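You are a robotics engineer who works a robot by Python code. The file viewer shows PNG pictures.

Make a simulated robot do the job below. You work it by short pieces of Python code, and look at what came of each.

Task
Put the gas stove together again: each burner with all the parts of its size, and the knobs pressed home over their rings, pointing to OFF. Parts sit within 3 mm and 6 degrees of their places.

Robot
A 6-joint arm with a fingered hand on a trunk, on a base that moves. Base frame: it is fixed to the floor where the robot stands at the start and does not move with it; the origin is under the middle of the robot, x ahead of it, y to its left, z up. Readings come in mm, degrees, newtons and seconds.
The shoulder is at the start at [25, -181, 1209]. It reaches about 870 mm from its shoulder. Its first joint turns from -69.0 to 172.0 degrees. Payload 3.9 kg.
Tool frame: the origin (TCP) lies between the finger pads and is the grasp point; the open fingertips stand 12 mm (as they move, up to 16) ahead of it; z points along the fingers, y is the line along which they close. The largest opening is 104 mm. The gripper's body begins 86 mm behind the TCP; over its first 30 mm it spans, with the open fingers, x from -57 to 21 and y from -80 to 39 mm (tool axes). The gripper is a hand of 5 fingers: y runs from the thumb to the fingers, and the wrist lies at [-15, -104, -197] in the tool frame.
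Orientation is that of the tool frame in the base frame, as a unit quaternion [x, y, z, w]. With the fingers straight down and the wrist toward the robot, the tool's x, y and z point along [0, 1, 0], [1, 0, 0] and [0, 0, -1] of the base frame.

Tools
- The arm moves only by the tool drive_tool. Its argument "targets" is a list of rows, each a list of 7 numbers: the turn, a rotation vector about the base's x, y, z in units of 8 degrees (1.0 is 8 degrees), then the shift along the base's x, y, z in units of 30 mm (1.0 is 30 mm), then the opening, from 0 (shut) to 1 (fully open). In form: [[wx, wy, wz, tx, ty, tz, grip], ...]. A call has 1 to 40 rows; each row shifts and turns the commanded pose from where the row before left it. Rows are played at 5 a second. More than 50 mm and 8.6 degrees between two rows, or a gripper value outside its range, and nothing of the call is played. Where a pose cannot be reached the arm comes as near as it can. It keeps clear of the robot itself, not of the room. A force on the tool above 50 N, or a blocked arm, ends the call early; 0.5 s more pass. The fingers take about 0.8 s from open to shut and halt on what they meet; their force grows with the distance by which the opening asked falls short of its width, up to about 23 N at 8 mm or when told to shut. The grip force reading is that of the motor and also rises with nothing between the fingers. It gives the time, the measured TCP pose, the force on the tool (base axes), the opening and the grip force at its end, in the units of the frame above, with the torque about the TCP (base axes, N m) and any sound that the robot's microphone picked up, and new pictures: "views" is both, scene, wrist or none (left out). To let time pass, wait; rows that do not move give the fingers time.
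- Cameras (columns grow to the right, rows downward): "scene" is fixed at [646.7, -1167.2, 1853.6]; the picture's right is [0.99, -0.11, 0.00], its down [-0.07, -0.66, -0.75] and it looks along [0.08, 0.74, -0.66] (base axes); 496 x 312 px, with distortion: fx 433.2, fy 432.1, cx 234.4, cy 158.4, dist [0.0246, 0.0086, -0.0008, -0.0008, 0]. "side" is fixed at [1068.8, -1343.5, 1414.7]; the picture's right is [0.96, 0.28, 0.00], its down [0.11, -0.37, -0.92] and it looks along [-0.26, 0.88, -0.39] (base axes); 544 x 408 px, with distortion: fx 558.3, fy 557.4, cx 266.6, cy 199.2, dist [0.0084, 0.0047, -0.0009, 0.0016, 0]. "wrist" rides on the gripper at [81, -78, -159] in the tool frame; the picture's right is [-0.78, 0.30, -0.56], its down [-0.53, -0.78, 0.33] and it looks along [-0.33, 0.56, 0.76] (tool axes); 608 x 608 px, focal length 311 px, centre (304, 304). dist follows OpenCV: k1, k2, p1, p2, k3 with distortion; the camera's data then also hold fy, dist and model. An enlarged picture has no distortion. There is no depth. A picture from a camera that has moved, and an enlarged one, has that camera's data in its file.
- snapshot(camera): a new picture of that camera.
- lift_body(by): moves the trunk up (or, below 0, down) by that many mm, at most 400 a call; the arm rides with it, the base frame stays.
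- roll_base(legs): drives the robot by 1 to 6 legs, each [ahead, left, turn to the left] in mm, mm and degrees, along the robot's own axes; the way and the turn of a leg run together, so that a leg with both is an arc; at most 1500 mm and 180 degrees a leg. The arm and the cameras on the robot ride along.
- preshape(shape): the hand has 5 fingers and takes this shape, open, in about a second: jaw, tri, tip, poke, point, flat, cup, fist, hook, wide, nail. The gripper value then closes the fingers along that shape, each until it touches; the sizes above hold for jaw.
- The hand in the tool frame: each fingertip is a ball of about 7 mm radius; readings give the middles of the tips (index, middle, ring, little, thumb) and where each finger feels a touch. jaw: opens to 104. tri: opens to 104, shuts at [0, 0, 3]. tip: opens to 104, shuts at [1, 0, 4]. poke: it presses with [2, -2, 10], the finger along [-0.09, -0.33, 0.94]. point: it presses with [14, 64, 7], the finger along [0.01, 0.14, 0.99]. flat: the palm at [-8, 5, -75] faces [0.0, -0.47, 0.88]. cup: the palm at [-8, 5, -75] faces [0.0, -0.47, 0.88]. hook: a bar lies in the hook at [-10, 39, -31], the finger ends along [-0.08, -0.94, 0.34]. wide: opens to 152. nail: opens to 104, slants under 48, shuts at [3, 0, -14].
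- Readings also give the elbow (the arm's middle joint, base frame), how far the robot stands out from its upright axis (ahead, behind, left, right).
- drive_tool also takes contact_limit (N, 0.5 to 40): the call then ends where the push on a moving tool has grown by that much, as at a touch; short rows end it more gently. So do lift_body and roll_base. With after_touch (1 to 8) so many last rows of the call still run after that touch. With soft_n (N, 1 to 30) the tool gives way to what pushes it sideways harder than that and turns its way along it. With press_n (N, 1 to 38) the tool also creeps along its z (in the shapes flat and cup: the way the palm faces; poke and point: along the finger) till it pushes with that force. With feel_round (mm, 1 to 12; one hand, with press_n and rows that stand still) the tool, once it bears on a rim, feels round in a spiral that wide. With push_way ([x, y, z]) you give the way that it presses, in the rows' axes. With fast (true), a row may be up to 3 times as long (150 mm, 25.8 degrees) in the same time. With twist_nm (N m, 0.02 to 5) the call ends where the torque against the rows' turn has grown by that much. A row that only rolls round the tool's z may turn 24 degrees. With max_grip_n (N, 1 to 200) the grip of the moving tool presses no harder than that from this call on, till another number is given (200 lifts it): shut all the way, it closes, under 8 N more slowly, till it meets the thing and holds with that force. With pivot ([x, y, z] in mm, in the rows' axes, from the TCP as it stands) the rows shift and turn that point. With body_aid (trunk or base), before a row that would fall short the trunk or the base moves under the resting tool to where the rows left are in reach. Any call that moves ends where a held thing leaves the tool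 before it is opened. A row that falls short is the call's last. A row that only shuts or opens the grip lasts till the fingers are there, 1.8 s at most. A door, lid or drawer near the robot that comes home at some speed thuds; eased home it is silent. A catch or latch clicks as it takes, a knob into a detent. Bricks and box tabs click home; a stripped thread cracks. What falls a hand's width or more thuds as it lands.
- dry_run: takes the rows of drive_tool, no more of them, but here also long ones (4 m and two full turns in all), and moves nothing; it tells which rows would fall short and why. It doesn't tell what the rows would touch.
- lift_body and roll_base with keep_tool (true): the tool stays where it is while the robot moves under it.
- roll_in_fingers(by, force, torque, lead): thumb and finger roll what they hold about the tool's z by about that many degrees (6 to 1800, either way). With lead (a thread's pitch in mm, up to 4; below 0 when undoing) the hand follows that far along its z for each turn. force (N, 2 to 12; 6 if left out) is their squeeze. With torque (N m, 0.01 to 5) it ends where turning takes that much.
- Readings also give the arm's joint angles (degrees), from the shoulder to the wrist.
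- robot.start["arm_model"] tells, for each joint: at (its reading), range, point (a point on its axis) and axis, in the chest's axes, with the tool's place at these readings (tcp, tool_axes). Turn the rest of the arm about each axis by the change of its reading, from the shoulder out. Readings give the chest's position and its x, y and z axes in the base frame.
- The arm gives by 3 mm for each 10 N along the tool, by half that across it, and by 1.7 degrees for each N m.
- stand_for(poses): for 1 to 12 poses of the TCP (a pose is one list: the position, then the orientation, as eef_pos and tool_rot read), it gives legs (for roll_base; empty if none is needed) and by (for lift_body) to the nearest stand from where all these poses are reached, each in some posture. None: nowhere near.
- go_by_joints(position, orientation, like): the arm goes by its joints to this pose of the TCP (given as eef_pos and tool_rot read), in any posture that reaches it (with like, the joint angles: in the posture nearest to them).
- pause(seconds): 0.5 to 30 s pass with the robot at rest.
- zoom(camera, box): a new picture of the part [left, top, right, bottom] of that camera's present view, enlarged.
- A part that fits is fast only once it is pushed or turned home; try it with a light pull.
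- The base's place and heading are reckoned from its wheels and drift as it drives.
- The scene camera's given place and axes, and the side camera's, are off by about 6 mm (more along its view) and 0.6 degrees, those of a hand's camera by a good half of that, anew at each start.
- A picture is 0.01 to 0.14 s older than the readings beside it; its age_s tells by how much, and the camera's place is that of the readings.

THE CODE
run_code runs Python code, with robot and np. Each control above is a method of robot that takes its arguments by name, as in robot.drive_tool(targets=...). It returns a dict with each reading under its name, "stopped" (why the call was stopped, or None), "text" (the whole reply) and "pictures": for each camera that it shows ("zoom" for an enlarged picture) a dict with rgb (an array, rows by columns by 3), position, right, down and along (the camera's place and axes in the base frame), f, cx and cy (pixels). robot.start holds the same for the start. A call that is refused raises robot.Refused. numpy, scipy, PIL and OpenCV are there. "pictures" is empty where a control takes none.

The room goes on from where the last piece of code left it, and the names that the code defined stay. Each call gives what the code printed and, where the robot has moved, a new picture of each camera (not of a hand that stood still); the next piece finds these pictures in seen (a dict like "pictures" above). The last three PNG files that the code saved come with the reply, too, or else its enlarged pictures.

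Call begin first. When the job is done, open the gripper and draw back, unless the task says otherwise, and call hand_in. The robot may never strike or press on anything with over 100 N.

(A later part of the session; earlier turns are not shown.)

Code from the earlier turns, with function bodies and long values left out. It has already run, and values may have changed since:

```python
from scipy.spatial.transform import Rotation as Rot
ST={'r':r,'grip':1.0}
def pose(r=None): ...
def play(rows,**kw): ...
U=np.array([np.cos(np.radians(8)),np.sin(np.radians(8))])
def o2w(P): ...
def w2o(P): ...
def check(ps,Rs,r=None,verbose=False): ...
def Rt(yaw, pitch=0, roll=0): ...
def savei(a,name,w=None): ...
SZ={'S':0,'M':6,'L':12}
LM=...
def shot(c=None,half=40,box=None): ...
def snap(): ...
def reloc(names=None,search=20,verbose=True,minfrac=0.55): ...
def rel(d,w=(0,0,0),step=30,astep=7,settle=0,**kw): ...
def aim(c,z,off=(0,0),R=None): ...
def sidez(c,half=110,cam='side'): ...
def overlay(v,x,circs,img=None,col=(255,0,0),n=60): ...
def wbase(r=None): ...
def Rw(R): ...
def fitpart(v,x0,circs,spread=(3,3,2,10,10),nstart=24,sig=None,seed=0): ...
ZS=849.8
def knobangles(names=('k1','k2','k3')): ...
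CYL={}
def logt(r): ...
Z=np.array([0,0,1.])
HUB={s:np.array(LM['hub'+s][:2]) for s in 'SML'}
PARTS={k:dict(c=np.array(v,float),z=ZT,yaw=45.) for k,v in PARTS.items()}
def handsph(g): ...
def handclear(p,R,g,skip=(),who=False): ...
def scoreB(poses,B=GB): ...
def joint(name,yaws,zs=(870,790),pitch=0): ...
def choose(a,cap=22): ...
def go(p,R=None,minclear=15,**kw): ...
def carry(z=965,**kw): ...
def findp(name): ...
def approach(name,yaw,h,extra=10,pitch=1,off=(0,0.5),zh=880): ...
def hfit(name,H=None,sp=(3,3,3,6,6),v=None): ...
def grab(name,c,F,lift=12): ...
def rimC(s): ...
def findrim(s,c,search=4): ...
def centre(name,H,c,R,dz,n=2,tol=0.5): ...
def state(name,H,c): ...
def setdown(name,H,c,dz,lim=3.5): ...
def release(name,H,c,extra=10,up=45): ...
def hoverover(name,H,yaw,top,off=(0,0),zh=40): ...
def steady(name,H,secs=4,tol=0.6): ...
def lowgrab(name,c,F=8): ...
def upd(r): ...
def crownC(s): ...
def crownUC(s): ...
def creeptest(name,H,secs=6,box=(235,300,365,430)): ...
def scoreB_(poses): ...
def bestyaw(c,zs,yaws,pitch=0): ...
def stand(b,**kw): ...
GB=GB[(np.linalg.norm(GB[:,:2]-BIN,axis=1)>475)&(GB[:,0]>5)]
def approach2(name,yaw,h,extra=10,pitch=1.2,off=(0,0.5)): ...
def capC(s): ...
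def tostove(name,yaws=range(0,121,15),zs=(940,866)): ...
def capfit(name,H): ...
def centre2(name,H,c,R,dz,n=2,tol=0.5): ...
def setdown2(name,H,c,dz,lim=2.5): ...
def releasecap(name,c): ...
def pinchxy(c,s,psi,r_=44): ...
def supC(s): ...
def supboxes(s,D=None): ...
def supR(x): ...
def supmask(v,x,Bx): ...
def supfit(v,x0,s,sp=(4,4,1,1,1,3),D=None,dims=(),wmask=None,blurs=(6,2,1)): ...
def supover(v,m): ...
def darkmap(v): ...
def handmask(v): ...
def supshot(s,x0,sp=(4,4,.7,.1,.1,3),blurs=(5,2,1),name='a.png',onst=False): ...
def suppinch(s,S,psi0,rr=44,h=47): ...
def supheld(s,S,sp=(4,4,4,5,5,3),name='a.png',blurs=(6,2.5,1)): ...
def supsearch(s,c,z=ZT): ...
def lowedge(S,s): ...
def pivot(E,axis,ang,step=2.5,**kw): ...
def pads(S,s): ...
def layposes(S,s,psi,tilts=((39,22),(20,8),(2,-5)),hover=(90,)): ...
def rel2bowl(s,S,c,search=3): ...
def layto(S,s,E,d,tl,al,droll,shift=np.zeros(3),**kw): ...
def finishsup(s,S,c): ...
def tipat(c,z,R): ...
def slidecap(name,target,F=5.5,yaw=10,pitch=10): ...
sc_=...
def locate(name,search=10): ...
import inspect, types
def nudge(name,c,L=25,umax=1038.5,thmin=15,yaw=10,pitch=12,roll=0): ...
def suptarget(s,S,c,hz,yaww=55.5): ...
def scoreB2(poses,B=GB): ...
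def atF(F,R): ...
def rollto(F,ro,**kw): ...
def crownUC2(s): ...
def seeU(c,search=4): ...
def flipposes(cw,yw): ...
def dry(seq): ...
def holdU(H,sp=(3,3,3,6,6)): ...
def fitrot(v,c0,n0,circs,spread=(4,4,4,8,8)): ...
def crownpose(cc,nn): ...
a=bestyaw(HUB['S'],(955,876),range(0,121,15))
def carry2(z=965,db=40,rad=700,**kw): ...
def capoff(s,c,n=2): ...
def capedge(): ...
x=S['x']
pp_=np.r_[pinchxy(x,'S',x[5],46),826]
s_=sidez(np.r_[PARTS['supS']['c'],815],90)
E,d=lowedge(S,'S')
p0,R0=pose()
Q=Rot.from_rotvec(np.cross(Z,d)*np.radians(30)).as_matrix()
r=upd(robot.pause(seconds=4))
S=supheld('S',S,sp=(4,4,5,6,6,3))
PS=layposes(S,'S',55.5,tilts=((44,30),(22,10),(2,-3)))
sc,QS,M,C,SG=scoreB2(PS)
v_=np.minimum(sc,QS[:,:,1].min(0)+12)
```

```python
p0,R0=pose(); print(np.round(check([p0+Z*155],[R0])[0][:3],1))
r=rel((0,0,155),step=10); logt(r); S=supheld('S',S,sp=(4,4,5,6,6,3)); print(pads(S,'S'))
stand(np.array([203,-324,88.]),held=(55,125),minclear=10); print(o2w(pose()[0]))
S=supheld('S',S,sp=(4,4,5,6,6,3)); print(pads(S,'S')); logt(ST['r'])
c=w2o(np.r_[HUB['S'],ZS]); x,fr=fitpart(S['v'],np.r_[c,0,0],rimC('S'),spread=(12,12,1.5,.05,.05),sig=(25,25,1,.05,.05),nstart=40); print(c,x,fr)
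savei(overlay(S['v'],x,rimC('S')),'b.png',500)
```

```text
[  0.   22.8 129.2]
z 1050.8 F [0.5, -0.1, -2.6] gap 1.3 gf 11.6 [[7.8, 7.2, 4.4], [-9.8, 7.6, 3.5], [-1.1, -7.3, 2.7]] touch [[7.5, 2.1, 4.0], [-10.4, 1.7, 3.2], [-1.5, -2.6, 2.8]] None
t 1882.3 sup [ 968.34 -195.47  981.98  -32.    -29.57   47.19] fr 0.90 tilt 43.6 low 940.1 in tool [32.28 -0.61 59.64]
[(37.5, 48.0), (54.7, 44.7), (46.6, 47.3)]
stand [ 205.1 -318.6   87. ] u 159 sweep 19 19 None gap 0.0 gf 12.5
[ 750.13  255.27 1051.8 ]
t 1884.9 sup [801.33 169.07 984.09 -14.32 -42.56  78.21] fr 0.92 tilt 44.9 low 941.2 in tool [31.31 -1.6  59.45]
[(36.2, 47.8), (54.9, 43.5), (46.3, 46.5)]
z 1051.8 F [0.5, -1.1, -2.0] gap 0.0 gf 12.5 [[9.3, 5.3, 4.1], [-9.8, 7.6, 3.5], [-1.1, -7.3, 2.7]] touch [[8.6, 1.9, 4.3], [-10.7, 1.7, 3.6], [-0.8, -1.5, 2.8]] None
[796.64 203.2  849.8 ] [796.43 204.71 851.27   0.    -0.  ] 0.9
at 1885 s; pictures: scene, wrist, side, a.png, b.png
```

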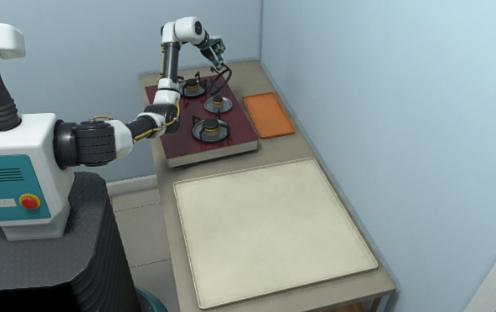

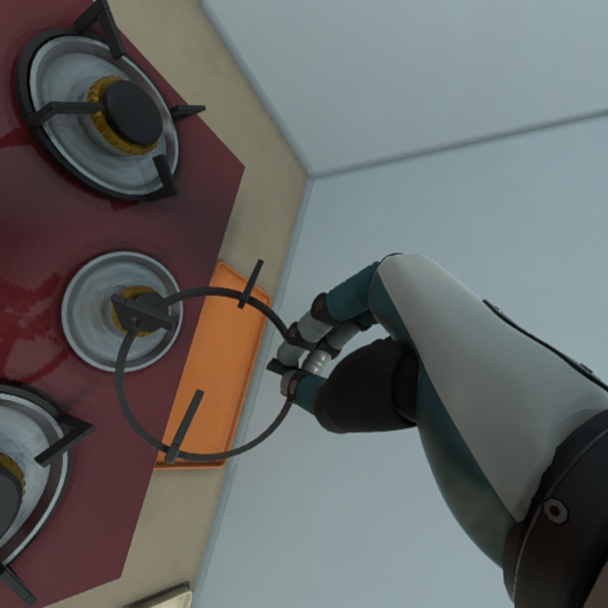

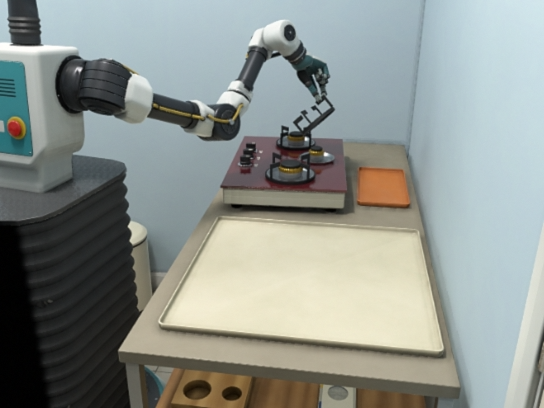

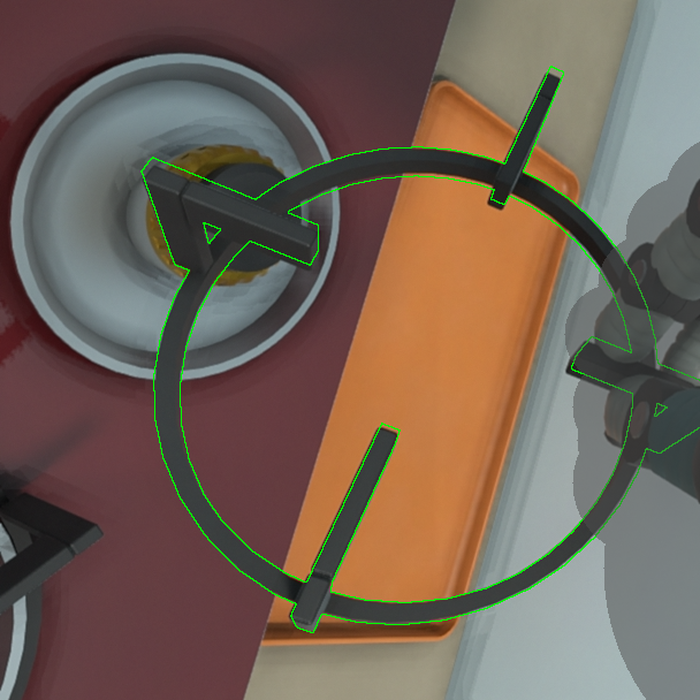

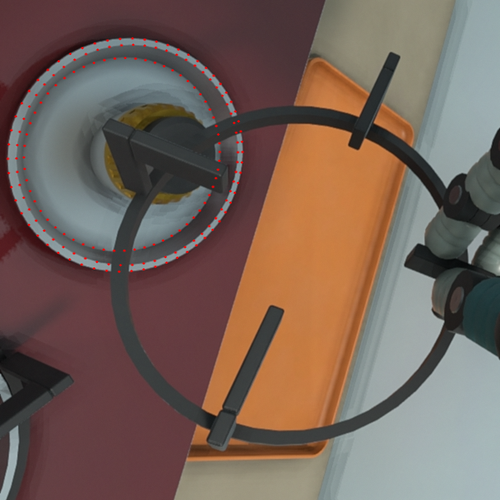

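```python
pt,Rt_=suptarget('S',S,x[:3],68); print(o2w(pt),np.round(check([pt],[Rt_])[0][:3],1))
r=go(pt,Rt_,step=12,astep=3); logt(r)
S=supheld('S',S,sp=(4,4,5,6,6,3)); c,off,d,tl,E=rel2bowl('S',S,x[:3],search=6)
r=rel(np.r_[-off[:2],-(off[2]-16)],step=8); logt(r)
S=supheld('S',S,sp=(4,4,5,6,6,3)); c,off,d,tl,E=rel2bowl('S',S,c)
s_=sidez(np.r_[HUB['S'],900],120); savei(s_['rgb'],'b.png',700)
```

```text
turn -29.3 d(world) 138.5
[ 730.42  301.28 1027.7 ] [  0.   25.5 131.1]
z 1026.6 F [-0.1, -0.1, -1.8] gap 1.8 gf 11.7 [[8.2, 6.9, 2.9], [-9.8, 7.6, 3.5], [-0.6, -8.8, 3.5]] touch [[7.4, 2.4, 3.8], [-9.9, 2.1, 2.5], [0.1, -2.5, 2.3]] None
t 1888.0 sup [785.19 217.32 957.9  -33.72 -30.    45.92] fr 0.94 tilt 45.1 low 914.8 in tool [30.93  0.09 60.3 ]
   bowl [795.76 203.86 850.39] fr 0.79 | tilt 45.1 d 138 along -0.8 side -1.1 low 64.4 yaw(world) 52.5 [(37.5, 49.5), (54.6, 44.3), (46.1, 46.7)]
z 978.3 F [0.5, -0.1, -2.5] gap 1.7 gf 12.5 [[8.2, 6.9, 2.9], [-9.8, 7.6, 3.5], [-0.6, -8.8, 3.5]] touch [[7.5, 1.5, 3.2], [-9.6, 2.5, 2.9], [0.3, -2.0, 2.9]] None
t 1889.8 sup [783.55 216.7  908.95 -34.3  -30.02  46.73] fr 0.96 tilt 45.6 low 865.5 in tool [30.57 -0.65 60.13]
   bowl [795.52 203.6  849.71] fr 0.61 | tilt 45.6 d 138 along -0.5 side 0.4 low 15.8 yaw(world) 53.4 [(37.5, 49.3), (54.6, 43.9), (45.9, 46.3)]
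at 1890 s; pictures: scene, wrist, side, a.png, b.png
```

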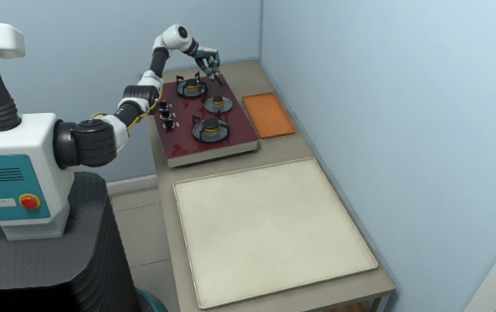

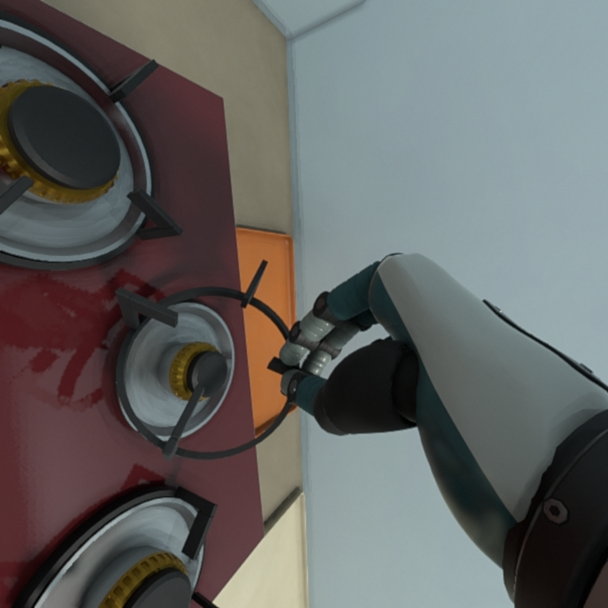

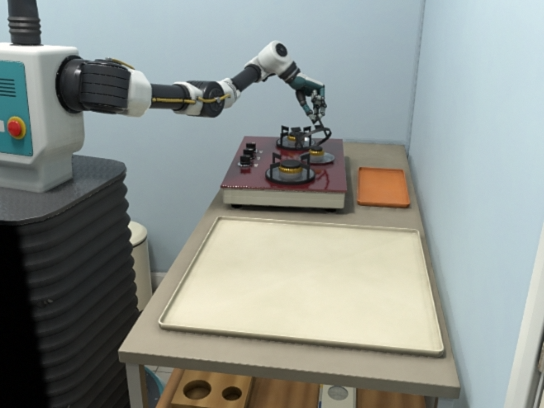

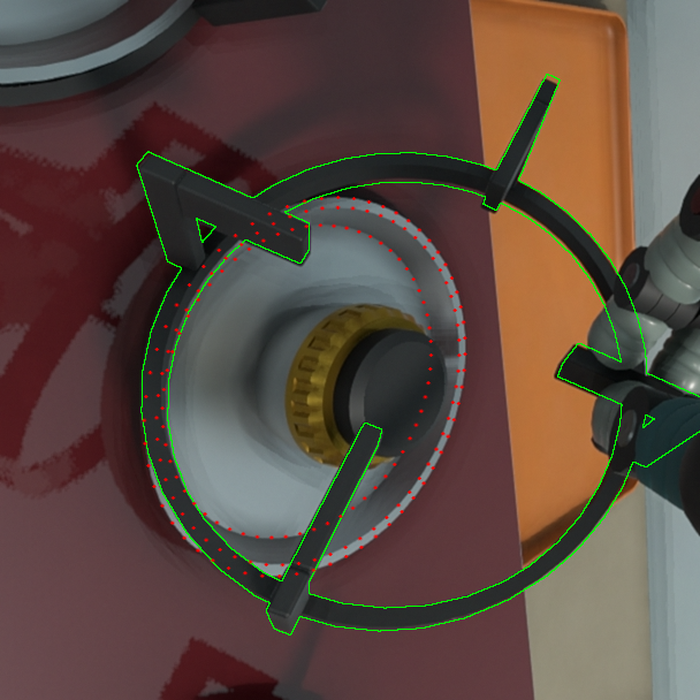

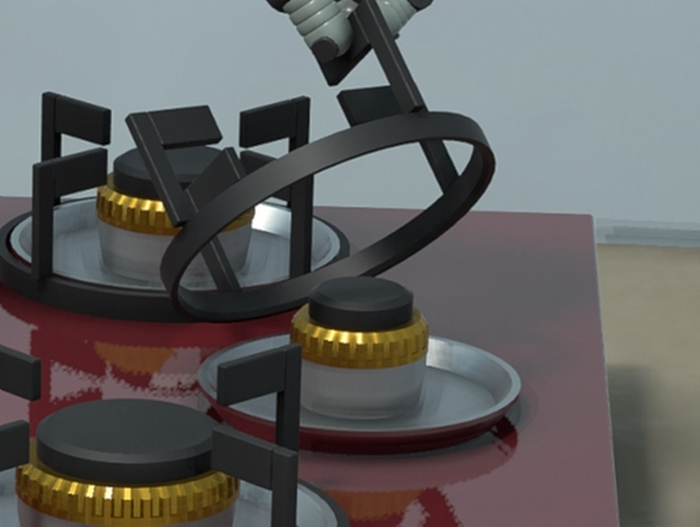

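```python
r=pivot(np.r_[c[:2],900],Z,2.5,step=1.3); S=supheld('S',S,sp=(4,4,5,6,6,3)); c,off,d,tl,E=rel2bowl('S',S,c)
r=rel(np.r_[-off[:2],-(off[2]-4)],step=3); S=supheld('S',S,sp=(4,4,5,6,6,3)); c,off,d,tl,E=rel2bowl('S',S,c)
r=rel(np.r_[-off[:2]*0.7,-off[2]-0.3],step=1.5,settle=1); logt(r)
S=supheld('S',S,sp=(4,4,5,6,6,3)); c,off,d,tl,E=rel2bowl('S',S,c)
S=layto(S,'S',E,d,tl,30,-12,np.r_[-off[:2]*0.6,0]); S=supheld('S',S,sp=(4,4,5,6,6,3)); c,off,d,tl,E=rel2bowl('S',S,c)
S=layto(S,'S',E,d,tl,17,-10,np.r_[-off[:2]*0.8,0]); S=supheld('S',S,sp=(4,4,5,6,6,3)); c,off,d,tl,E=rel2bowl('S',S,c)
s_=sidez(np.r_[HUB['S'],885],100); savei(s_['rgb'],'b.png',700)
```

```text
t 1890.6 sup [784.59 217.35 910.7  -32.25 -31.56  49.06] fr 0.96 tilt 45.1 low 867.6 in tool [30.8  -0.2  60.11]
   bowl [797.45 204.55 851.05] fr 0.57 | tilt 45.1 d 141 along 0.2 side 0.2 low 16.6 yaw(world) 55.7 [(37.4, 49.3), (54.5, 44.0), (45.9, 46.5)]
t 1891.9 sup [785.08 216.64 897.96 -33.27 -31.78  49.29] fr 0.96 tilt 46.0 low 854.2 in tool [30.07 -0.96 60.35]
   bowl [797.57 204.75 850.34] fr 0.67 | tilt 46.0 d 140 along -1.3 side 0.8 low 3.9 yaw(world) 55.9 [(37.6, 49.2), (54.6, 43.7), (45.9, 46.1)]
z 964.0 F [0.0, 0.2, -0.5] gap 1.7 gf 12.1 [[8.2, 6.9, 2.9], [-9.8, 7.6, 3.5], [-0.6, -8.8, 3.5]] touch [[8.4, 2.0, 2.7], [-10.1, 2.0, 3.1], [0.1, -1.7, 2.3]] None
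t 1892.8 sup [783.9  217.42 893.47 -32.52 -32.17  49.29] fr 0.97 tilt 45.7 low 849.9 in tool [30.19 -0.09 60.08]
   bowl [796.22 204.29 849.51] fr 0.71 | tilt 45.7 d 141 along -0.4 side -0.5 low 0.4 yaw(world) 55.9 [(37.4, 49.0), (54.5, 43.5), (45.8, 46.1)]
z 948.0 F [0.2, 0.6, -0.7] gap 0.7 gf 11.8 [[8.2, 6.9, 2.9], [-9.3, 6.2, 3.4], [-2.1, -8.6, 2.8]] touch [[7.8, 2.2, 3.3], [-9.7, 2.5, 4.2], [-0.1, -1.3, 3.1]] None
t 1896.1 sup [788.59 212.29 881.51 -21.36 -20.64  50.38] fr 0.96 tilt 29.7 low 851.4 in tool [34.19 -1.06 58.02]
   bowl [796.09 205.37 850.46] fr 0.82 | tilt 29.7 d 141 along 2.2 side 0.6 low 0.9 yaw(world) 57.0 [(37.5, 48.7), (54.1, 44.7), (47.3, 46.8)]
z 930.6 F [-0.7, -0.4, -1.2] gap 1.1 gf 11.9 [[9.0, 7.2, 3.3], [-9.1, 6.3, 3.6], [0.3, -7.8, 2.7]] touch [[8.7, 1.9, 2.4], [-9.1, 1.8, 4.1], [-0.2, -1.0, 2.5]] None
t 1898.1 sup [795.13 206.69 868.96 -13.44 -11.09  50.07] fr 0.98 tilt 17.4 low 850.8 in tool [37.43 -1.31 56.56]
   bowl [797.41 204.48 850.52] fr 0.82 | tilt 17.4 d 136 along 0.4 side 0.3 low 0.2 yaw(world) 56.7 [(37.3, 48.2), (54.8, 45.0), (45.8, 47.2)]
at 1898 s; pictures: scene, wrist, side, a.png, b.png
```

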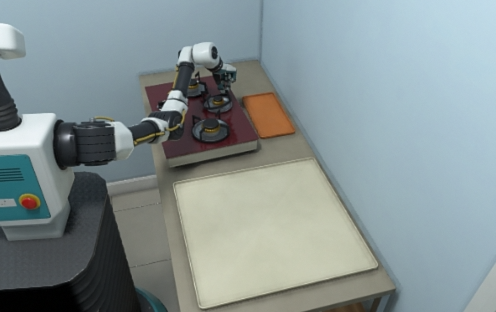

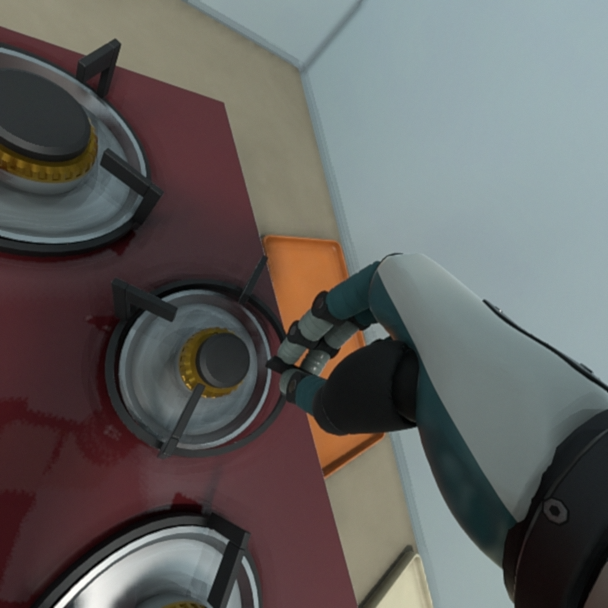

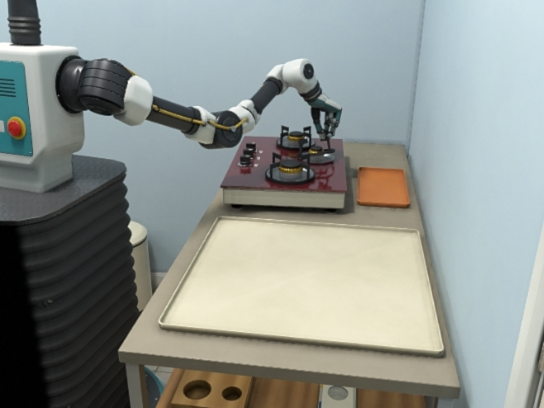

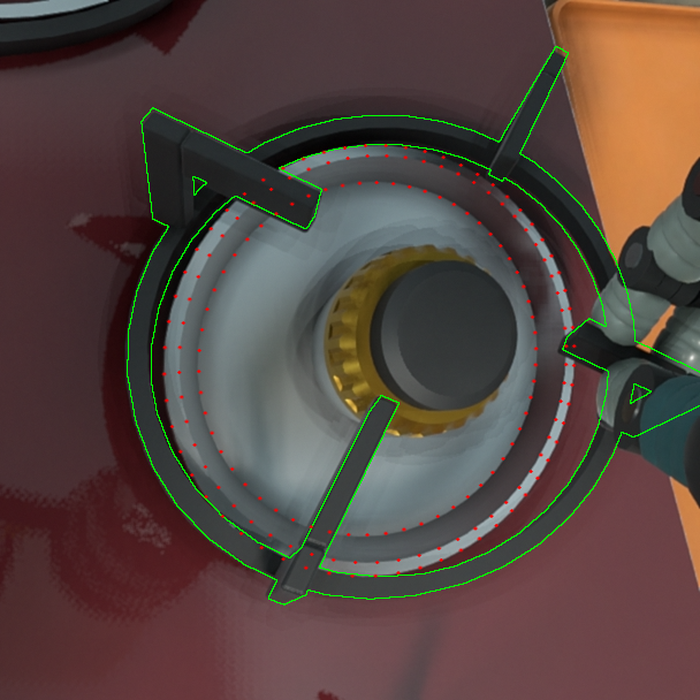

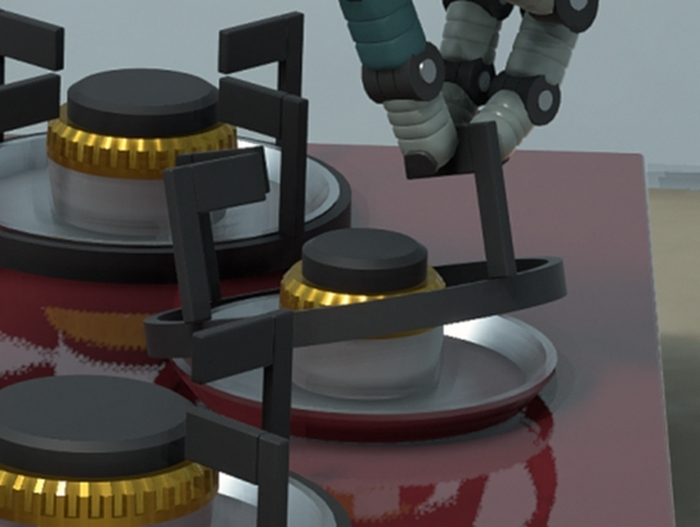

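```python
S=layto(S,'S',E,d,tl,8.5,-6,np.r_[-off[:2]*0.8-d[:2]*0.5,0]); S=supheld('S',S,sp=(4,4,5,6,6,3)); c,off,d,tl,E=rel2bowl('S',S,c)
if np.linalg.norm(off[:2])>1.2:
    r=rel(np.r_[-off[:2]*0.9,0],settle=1); S=supheld('S',S,sp=(4,4,5,6,6,3)); c,off,d,tl,E=rel2bowl('S',S,c)
S=layto(S,'S',E,d,tl,1.3,-4,np.r_[-off[:2]*0.8-d[:2]*0.2,0],contact_limit=4); S=supheld('S',S,sp=(3,3,3,3,3,3)); c,off,d,tl,E=rel2bowl('S',S,c)
s_=sidez(np.r_[HUB['S'],880],90); savei(s_['rgb'],'b.png',700)
```

```text
z 916.5 F [1.7, -0.2, 0.5] gap 1.1 gf 12.1 [[9.0, 7.2, 3.3], [-9.1, 6.3, 3.6], [0.3, -7.8, 2.7]] touch [[8.8, 1.4, 2.6], [-9.0, 1.8, 3.7], [-0.3, -1.5, 3.1]] None
t 1899.7 sup [795.08 204.94 860.62  -5.99  -5.6   49.58] fr 0.98 tilt 8.2 low 851.9 in tool [40.39 -0.87 53.5 ]
   bowl [796.4  203.8  850.41] fr 0.74 | tilt 8.2 d 140 along 1.1 side 0.2 low 1.5 yaw(world) 56.2 [(37.4, 46.6), (54.9, 44.4), (45.7, 46.3)]
z 905.2 F [0.2, 0.0, -1.2] gap 1.5 gf 11.9 [[9.0, 7.2, 3.3], [-10.0, 6.7, 2.3], [-0.3, -7.9, 3.1]] touch [[9.0, 2.1, 2.9], [-10.1, 1.6, 3.0], [0.4, -2.5, 3.2]] None
t 1901.1 sup [796.28 203.89 853.17  -0.79   0.4   50.34] fr 0.91 tilt 0.9 low 852.2 in tool [43.04 -0.3  50.91]
   bowl [796.5  203.57 850.48] fr 0.80 | tilt 0.9 d 70 along 0.2 side 0.3 low 1.8 yaw(world) 57.0 [(36.5, 46.3), (55.3, 46.6), (45.8, 46.1)]
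at 1901 s; pictures: scene, wrist, side, a.png, b.png
```

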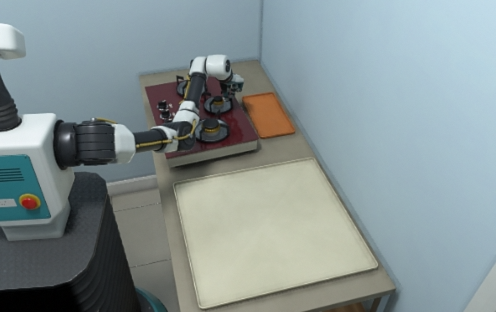

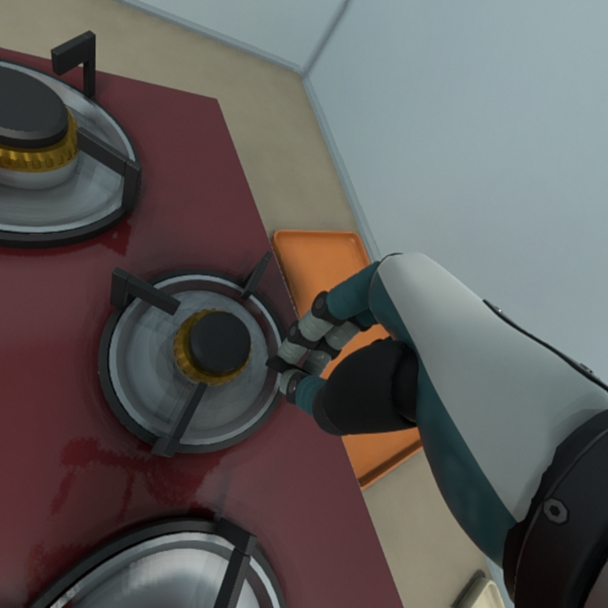

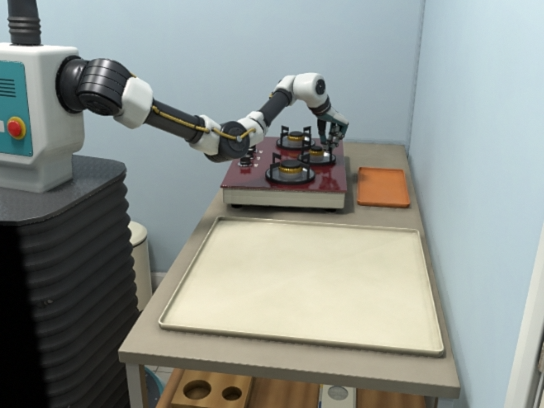

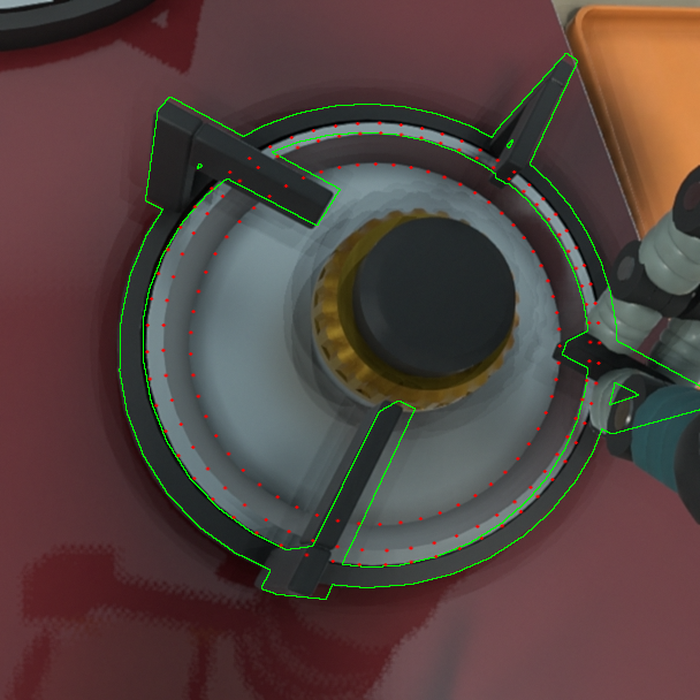

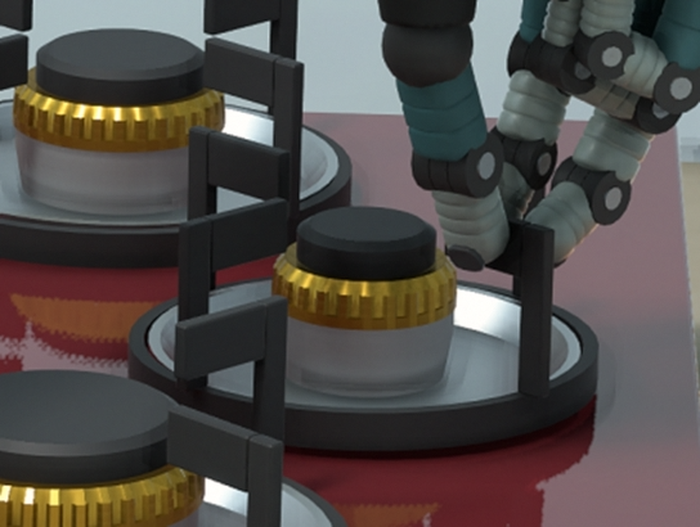

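```python
finishsup('S',S,c)
```

```text
turn -1.4673194938276026
z 903.0 F [0.2, -0.9, -0.3] gap 1.5 gf 12.3 [[9.0, 7.2, 3.3], [-10.0, 6.7, 2.3], [-0.3, -7.9, 3.1]] touch [[8.7, 2.8, 2.6], [-9.8, 1.2, 3.1], [-0.1, -1.5, 3.1]] None
z 902.5 F [-0.1, -0.4, -0.2] gap 19.3 gf 0.1 [[8.8, 18.2, 4.5], [-8.9, 16.7, 4.5], [-0.4, -18.2, 3.0]] touch [] None
t 1905.1 sup [796.95 204.35 852.79   1.04   0.67  49.93] fr 0.90 tilt 1.2 low 851.5 in tool [42.1   1.15 95.77]
   bowl [797.85 203.26 850.41] fr 0.81 | tilt 1.2 d -51 along -1.4 side -0.2 low 1.1 yaw(world) 56.6 [(38.9, 90.6), (54.6, 90.5), (46.8, 92.7)]
at 1905 s; pictures: scene, wrist, side, a.png, c.png
```

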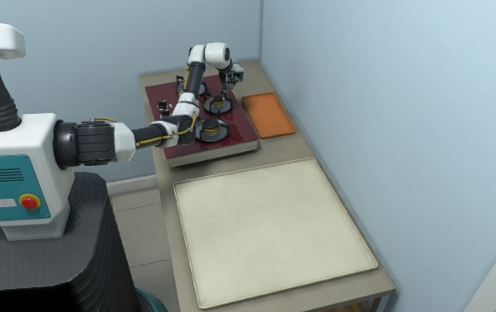

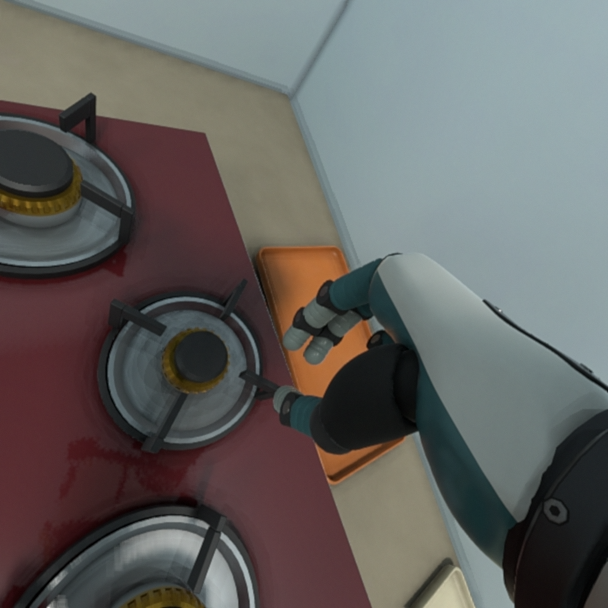

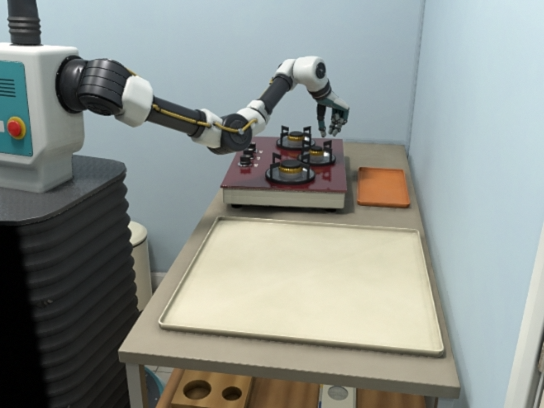

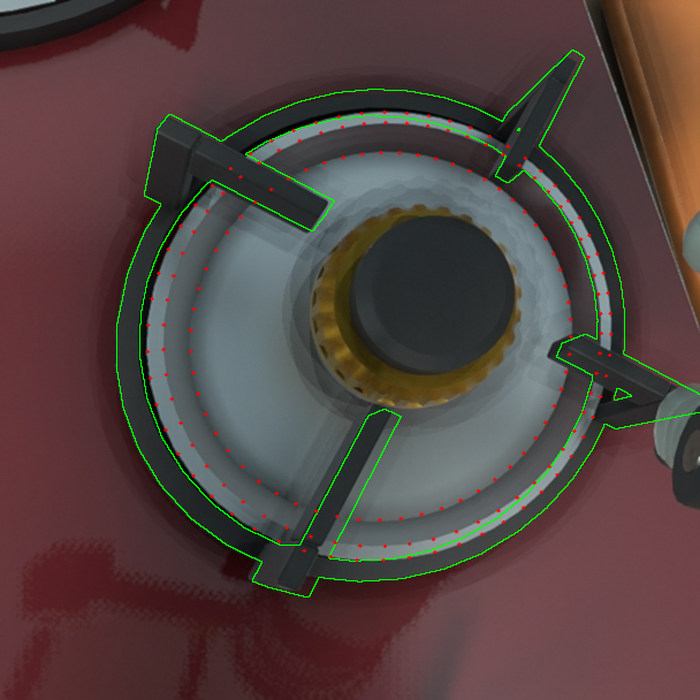

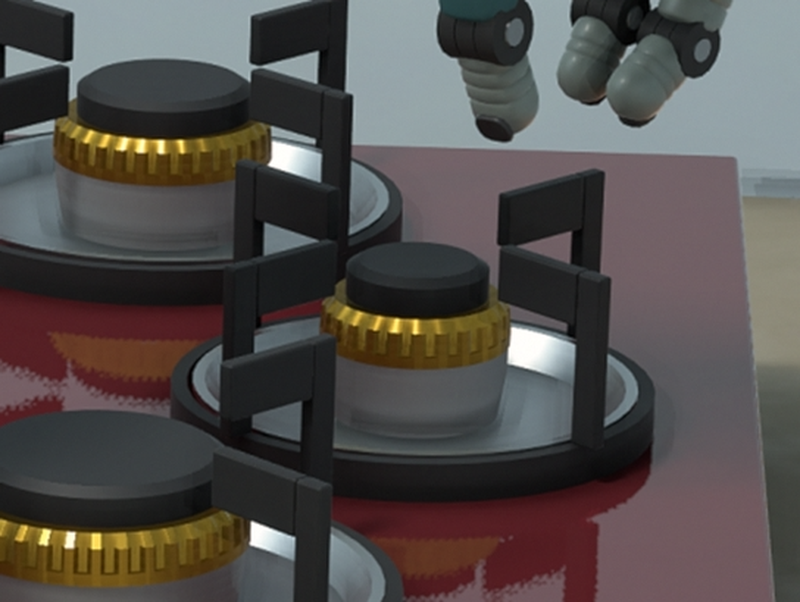

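```python
def inspectb(s,yaw=55,off=(35,5),h=105,fn='a.png'):
    R=Rw(Rt(yaw,2)); c=w2o(np.r_[HUB[s],ZS]); p0=pose()[0]
    if p0[2]<ZS+100: rel(Z*(ZS+105-p0[2]),step=15)
    go(aim(c,ZS+h,off,R),R,step=25); snap(); x,fr,v=findrim(s,c,search=8); x,fr,v=findrim(s,x[:3]); d=SZ[s]
    xs,fs=fitpart(v,np.r_[x[:3],0,0],[(60.8+d,0),(60.8+d,10),(56.8+d,10)],spread=(1.5,1.5,.1,.05,.05),sig=(5,5,.1,.05,.05),nstart=12)
    vv=shot(np.r_[x[:2],ZS+36],34+d)
    xp,fp=fitpart(vv,np.r_[x[:2],x[2]+28.9,0,0],capC(s),spread=(1.5,1.5,.1,.05,.05),sig=(5,5,.1,.05,.05),nstart=12)
    xf,ff_=fitpart(vv,xp,capC(s),spread=(.5,.5,1,1,1),sig=(3,3,3,3,3),nstart=12)
    xc,fc=fitpart(vv,np.r_[x[:2],x[2]+20.9,0,0],[(23.9+d,0),(21+d,12)],spread=(1.5,1.5,.1,.05,.05),sig=(5,5,.1,.05,.05),nstart=12)
    print(s,'bowl z %.1f fr %.2f'%(x[2]-ZS,fr),'| sup',xs[:2]-x[:2],'%.2f'%fs,'| crown',xc[:2]-x[:2],'%.2f'%fc,'| cap',xp[:2]-x[:2],'%.2f'%fp,'free: h %.1f tilt'%(xf[2]-x[2]),xf[3:],'%.2f'%ff_)
    a=overlay(v,xs,[(60.8+d,0),(60.8+d,10),(56.8+d,10)],overlay(v,x,rimC(s)),col=(0,255,0)); b=overlay(vv,xp,capC(s),overlay(vv,xc,[(23.9+d,0),(21+d,12)]),col=(0,255,0))
    savei(np.hstack([np.array(a),np.array(b)]),fn,1100)
inspectb('S',fn='a.png'); inspectb('L',yaw=50,fn='b.png')
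try: inspectb('M',yaw=75,h=125,fn='c.png')
except RuntimeError as e: print(e)
```

```text
S bowl z -0.8 fr 0.63 | sup [-0.9   0.82] 0.42 | crown [-0.56  0.93] 0.55 | cap [-0.77  0.6 ] 0.39 free: h 28.9 tilt [ 0.06 -0.46] 0.40
Traceback (most recent call last):
  File "code298", line 13, in <module>
    inspectb('S',fn='a.png'); inspectb('L',yaw=50,fn='b.png')
                              ~~~~~~~~^^^^^^^^^^^^^^^^^^^^^^^
  File "code298", line 4, in inspectb
    go(aim(c,ZS+h,off,R),R,step=25); snap(); x,fr,v=findrim(s,c,search=8); x,fr,v=findrim(s,x[:3]); d=SZ[s]
    ~~^^^^^^^^^^^^^^^^^^^^^^^^^^^^^
  File "code149", line 8, in go
    if E_>2 or C<minclear or M<1: raise RuntimeError('path bad err %.1f margin %.0f clear %.0f %s'%(E_,M,C,np.round(q)))
                                  ^^^^^^^^^^^^^^^^^^^^^^^^^^^^^^^^^^^^^^^^^^^^^^^^^^^^^^^^^^^^^^^^^^^^^^^^^^^^^^^^^^^^^^
RuntimeError: path bad err 37.7 margin 24 clear 92 [  3.  75.   0. 120.  44. -80.  66.]
at 1906 s; pictures: scene, wrist, side, a.png
```

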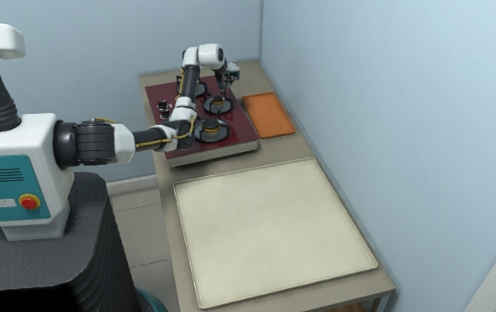

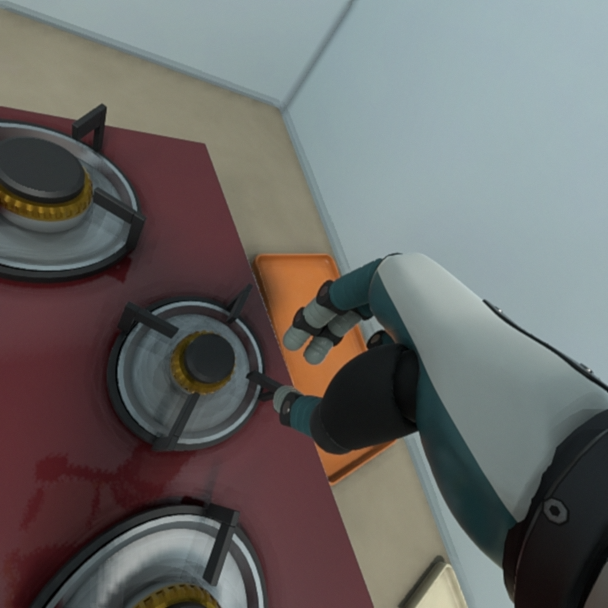

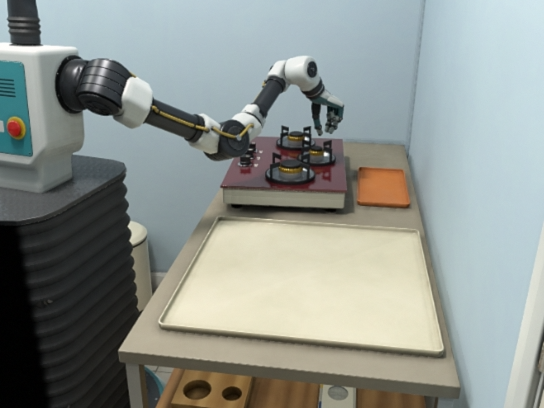

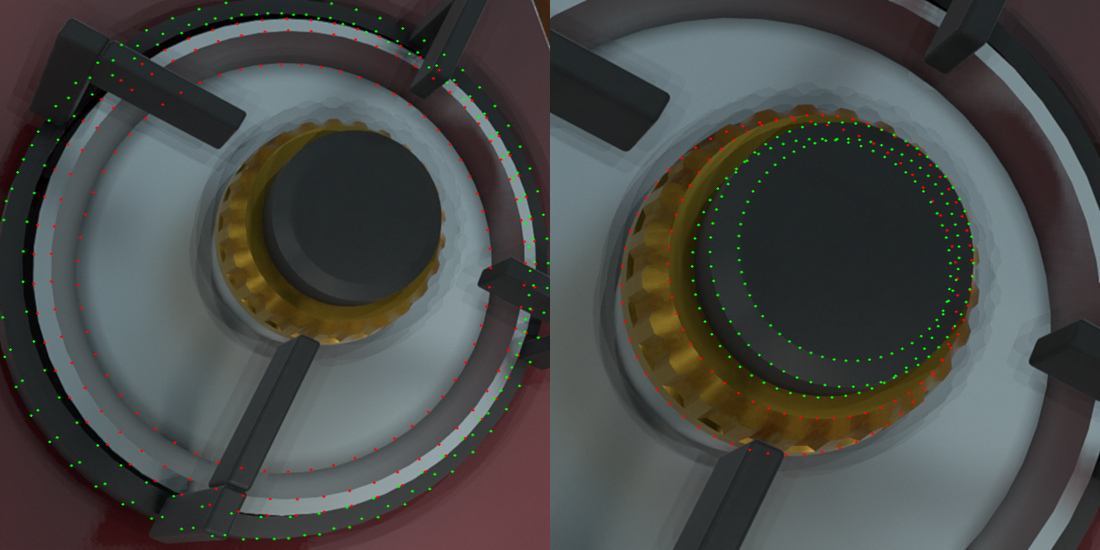

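```python
def bestinspect(s,h=110,off=(35,5)):
    best=None
    for yw in range(30,121,10):
        R=Rw(Rt(yw,2)); o=check([aim(w2o(np.r_[HUB[s],ZS]),ZS+h,off,R)],[R])[0]
        if o[0]<1 and o[3][1]>0 and (best is None or min(o[1],o[2]/2)>best[0]): best=(min(o[1],o[2]/2),yw,np.round(o[3]))
    print(s,best); return best
for s,fn in (('M','b.png'),('L','c.png')):
    b=bestinspect(s)
    if b and b[0]>8: inspectb(s,yaw=b[1],h=110,fn=fn)
```

```text
M None
L (np.float64(31.212546322248556), 120, array([ 28.,  67.,   0.,  89.,  88., -80., -32.]))
L bowl z 0.1 fr 0.74 | sup [-0.68  0.42] 0.40 | crown [ 0.66 -0.48] 0.51 | cap [ 1.21 -0.25] 0.64 free: h 28.6 tilt [0.07 0.12] 0.64
at 1909 s; pictures: scene, wrist, side, c.png
```

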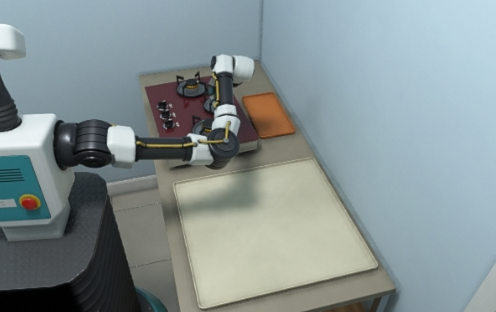

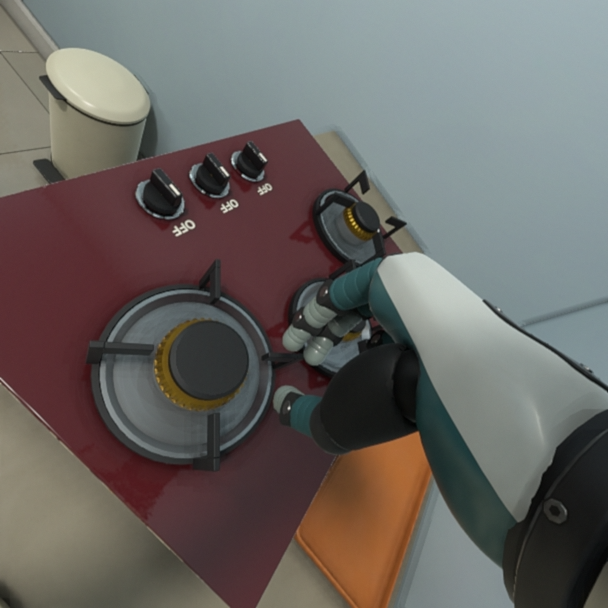

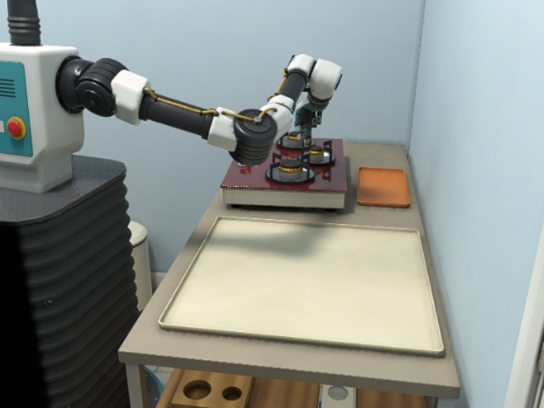

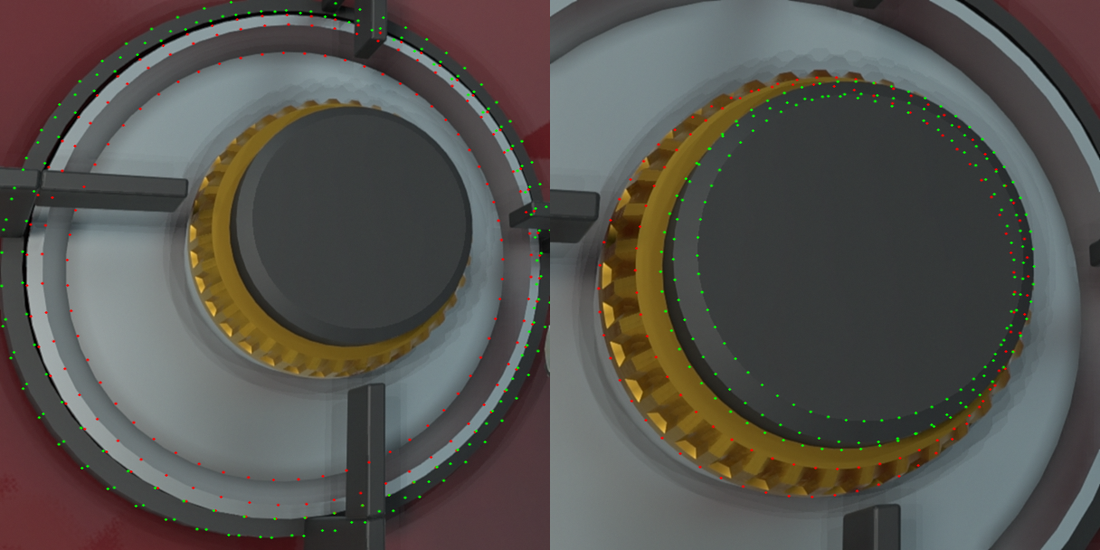

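```python
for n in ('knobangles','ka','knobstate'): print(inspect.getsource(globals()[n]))
go(pose()[0]+Z*30,Rw(Rt(90,5)),step=20); carry2(z=995,step=25)
a=bestyaw(HUB['M']+np.array([30,-20]),(965,),range(45,106,15)); sc_=a[0].copy(); sc_[GB[:,:2]@U>150]=-99; sc_[np.linalg.norm(GB[:,:2]-[-150,500],axis=1)<560]=-99
b,yaw=choose((sc_,a[1],a[2])); stand(b)
bb=bestinspect('M')
if bb and bb[0]>8: inspectb('M',yaw=bb[1],h=110,fn='b.png')
```

```text
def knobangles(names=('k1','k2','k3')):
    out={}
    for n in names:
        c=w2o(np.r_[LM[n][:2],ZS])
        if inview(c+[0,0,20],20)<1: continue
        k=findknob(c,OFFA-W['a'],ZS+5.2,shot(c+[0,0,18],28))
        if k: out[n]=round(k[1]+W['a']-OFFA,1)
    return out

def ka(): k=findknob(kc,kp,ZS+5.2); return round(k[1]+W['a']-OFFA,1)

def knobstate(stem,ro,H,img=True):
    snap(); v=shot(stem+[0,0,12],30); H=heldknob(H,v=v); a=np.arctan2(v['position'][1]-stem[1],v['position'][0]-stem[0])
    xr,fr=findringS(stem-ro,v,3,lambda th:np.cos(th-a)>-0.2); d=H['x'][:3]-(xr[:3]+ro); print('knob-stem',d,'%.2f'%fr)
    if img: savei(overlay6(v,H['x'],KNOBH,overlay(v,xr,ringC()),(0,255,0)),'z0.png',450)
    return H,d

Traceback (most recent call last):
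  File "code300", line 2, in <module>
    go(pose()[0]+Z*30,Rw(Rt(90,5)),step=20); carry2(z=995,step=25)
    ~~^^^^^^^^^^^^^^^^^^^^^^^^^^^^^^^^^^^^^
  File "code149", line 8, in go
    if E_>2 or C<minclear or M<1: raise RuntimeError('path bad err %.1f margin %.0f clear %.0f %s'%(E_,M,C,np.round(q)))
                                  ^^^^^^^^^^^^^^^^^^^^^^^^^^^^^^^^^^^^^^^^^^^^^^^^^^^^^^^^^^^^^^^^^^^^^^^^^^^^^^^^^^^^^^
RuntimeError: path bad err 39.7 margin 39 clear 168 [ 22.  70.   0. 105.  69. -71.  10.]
at 1909 s; pictures: none, as the robot has not moved
```

```python
p0=pose()[0]; tg=w2o(np.r_[740,270,1000]); Rm=Rw(Rt(85,6)); print(np.round(check([tg],[Rm])[0][:3],1))
go(tg,Rm,step=20,astep=5); carry2(z=995,step=25)
a=bestyaw(HUB['M']+np.array([30,-20]),(965,),range(45,106,15)); sc_=a[0].copy(); sc_[GB[:,:2]@U>150]=-99; sc_[np.linalg.norm(GB[:,:2]-[-150,500],axis=1)<560]=-99
b,yaw=choose((sc_,a[1],a[2])); stand(b)
bb=bestinspect('M')
if bb and bb[0]>8: inspectb('M',yaw=bb[1],h=110,fn='b.png')
```

```text
[  0.   29.4 120. ]
choose [ 153. -226.   90.] score 25 yaw 45 [ 60.  26.   0.  61.  -1. -85.  27.]
stand [ 148.  -226.7   89.8] u 115 sweep 42 42 None gap 19.3 gf 0.0
M (np.float64(24.70355422726726), 90, array([ 68.,  33.,   0.,  47.,  31., -77., -23.]))
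M bowl z -0.1 fr 0.69 | sup [-1.13 -0.31] 0.40 | crown [-0.1  -0.45] 0.54 | cap [ 0.03 -0.86] 0.39 free: h 29.0 tilt [ 0.19 -0.04] 0.40
at 1917 s; pictures: scene, wrist, side, b.png
```

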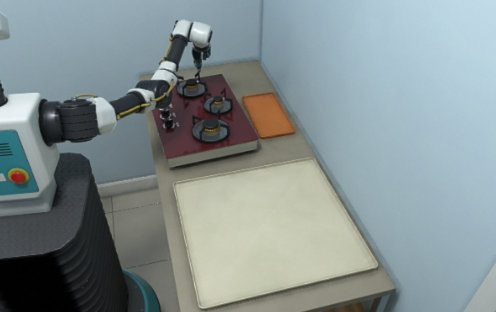

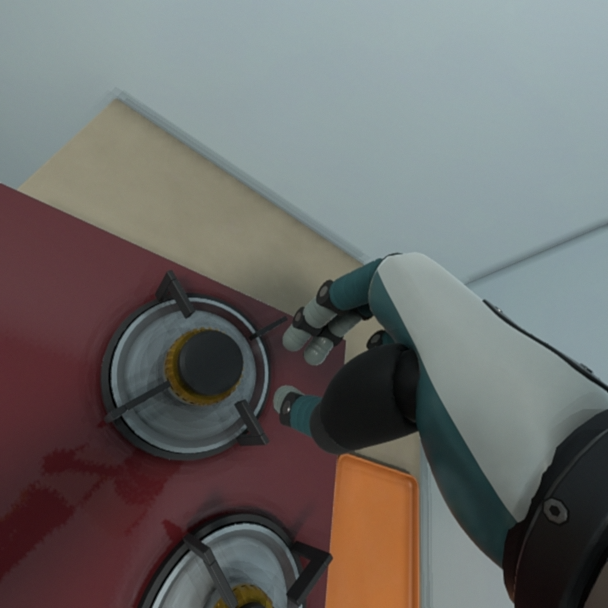

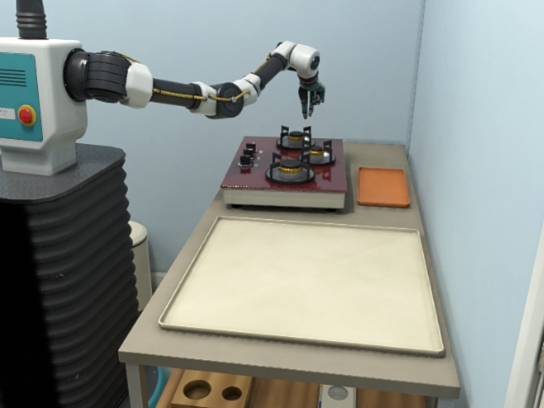

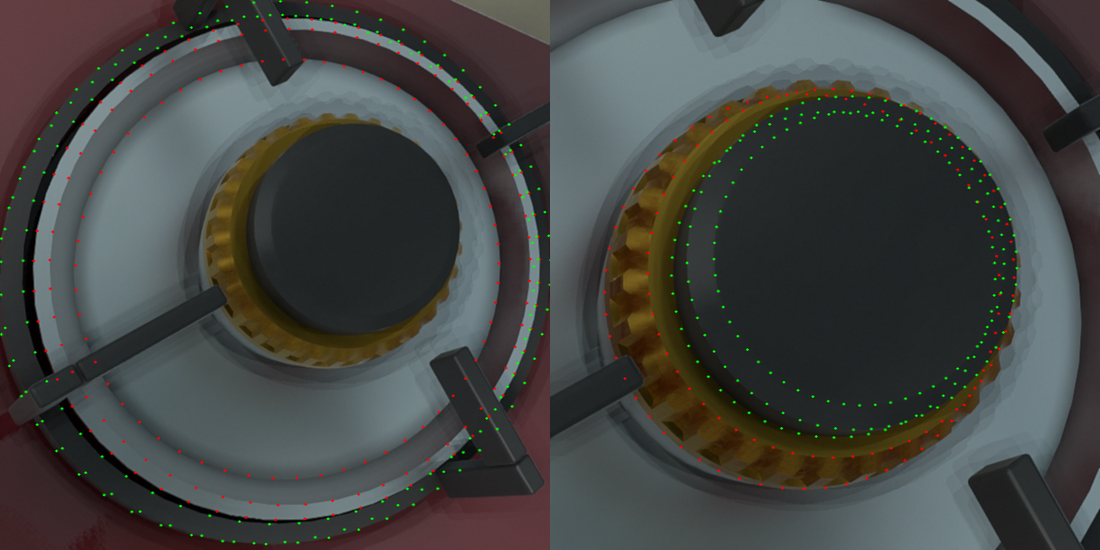

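```python
tg=w2o(np.r_[585,275,975]); Rm=Rw(Rt(70,6)); print(np.round(check([tg],[Rm])[0][:3],1))
go(tg,Rm,step=20,astep=5); snap(); reloc(['r1','r2','r3'],minfrac=0.3)
for i in (1,2,3): LM['k%d'%i]=LM['r%d'%i]
try: print(knobangles())
except Exception as e: print('angles',e)
for i in (1,2,3): LM.pop('k%d'%i)
v=shot(w2o(np.r_[535,243,865]),115); savei(v['rgb'],'a.png',800)
s_=sidez(np.r_[535,243,865],70); savei(s_['rgb'],'b.png',800)
```

```text
[ 0.  26.  66.3]
reloc ['r1', 'r2', 'r3'] t [-24.03 -13.63] a 6.70 res [0.24 0.48 0.24]
{'k1': np.float64(-0.0), 'k2': np.float64(-1.6), 'k3': np.float64(1.2)}
at 1920 s; pictures: scene, wrist, side, a.png, b.png
```

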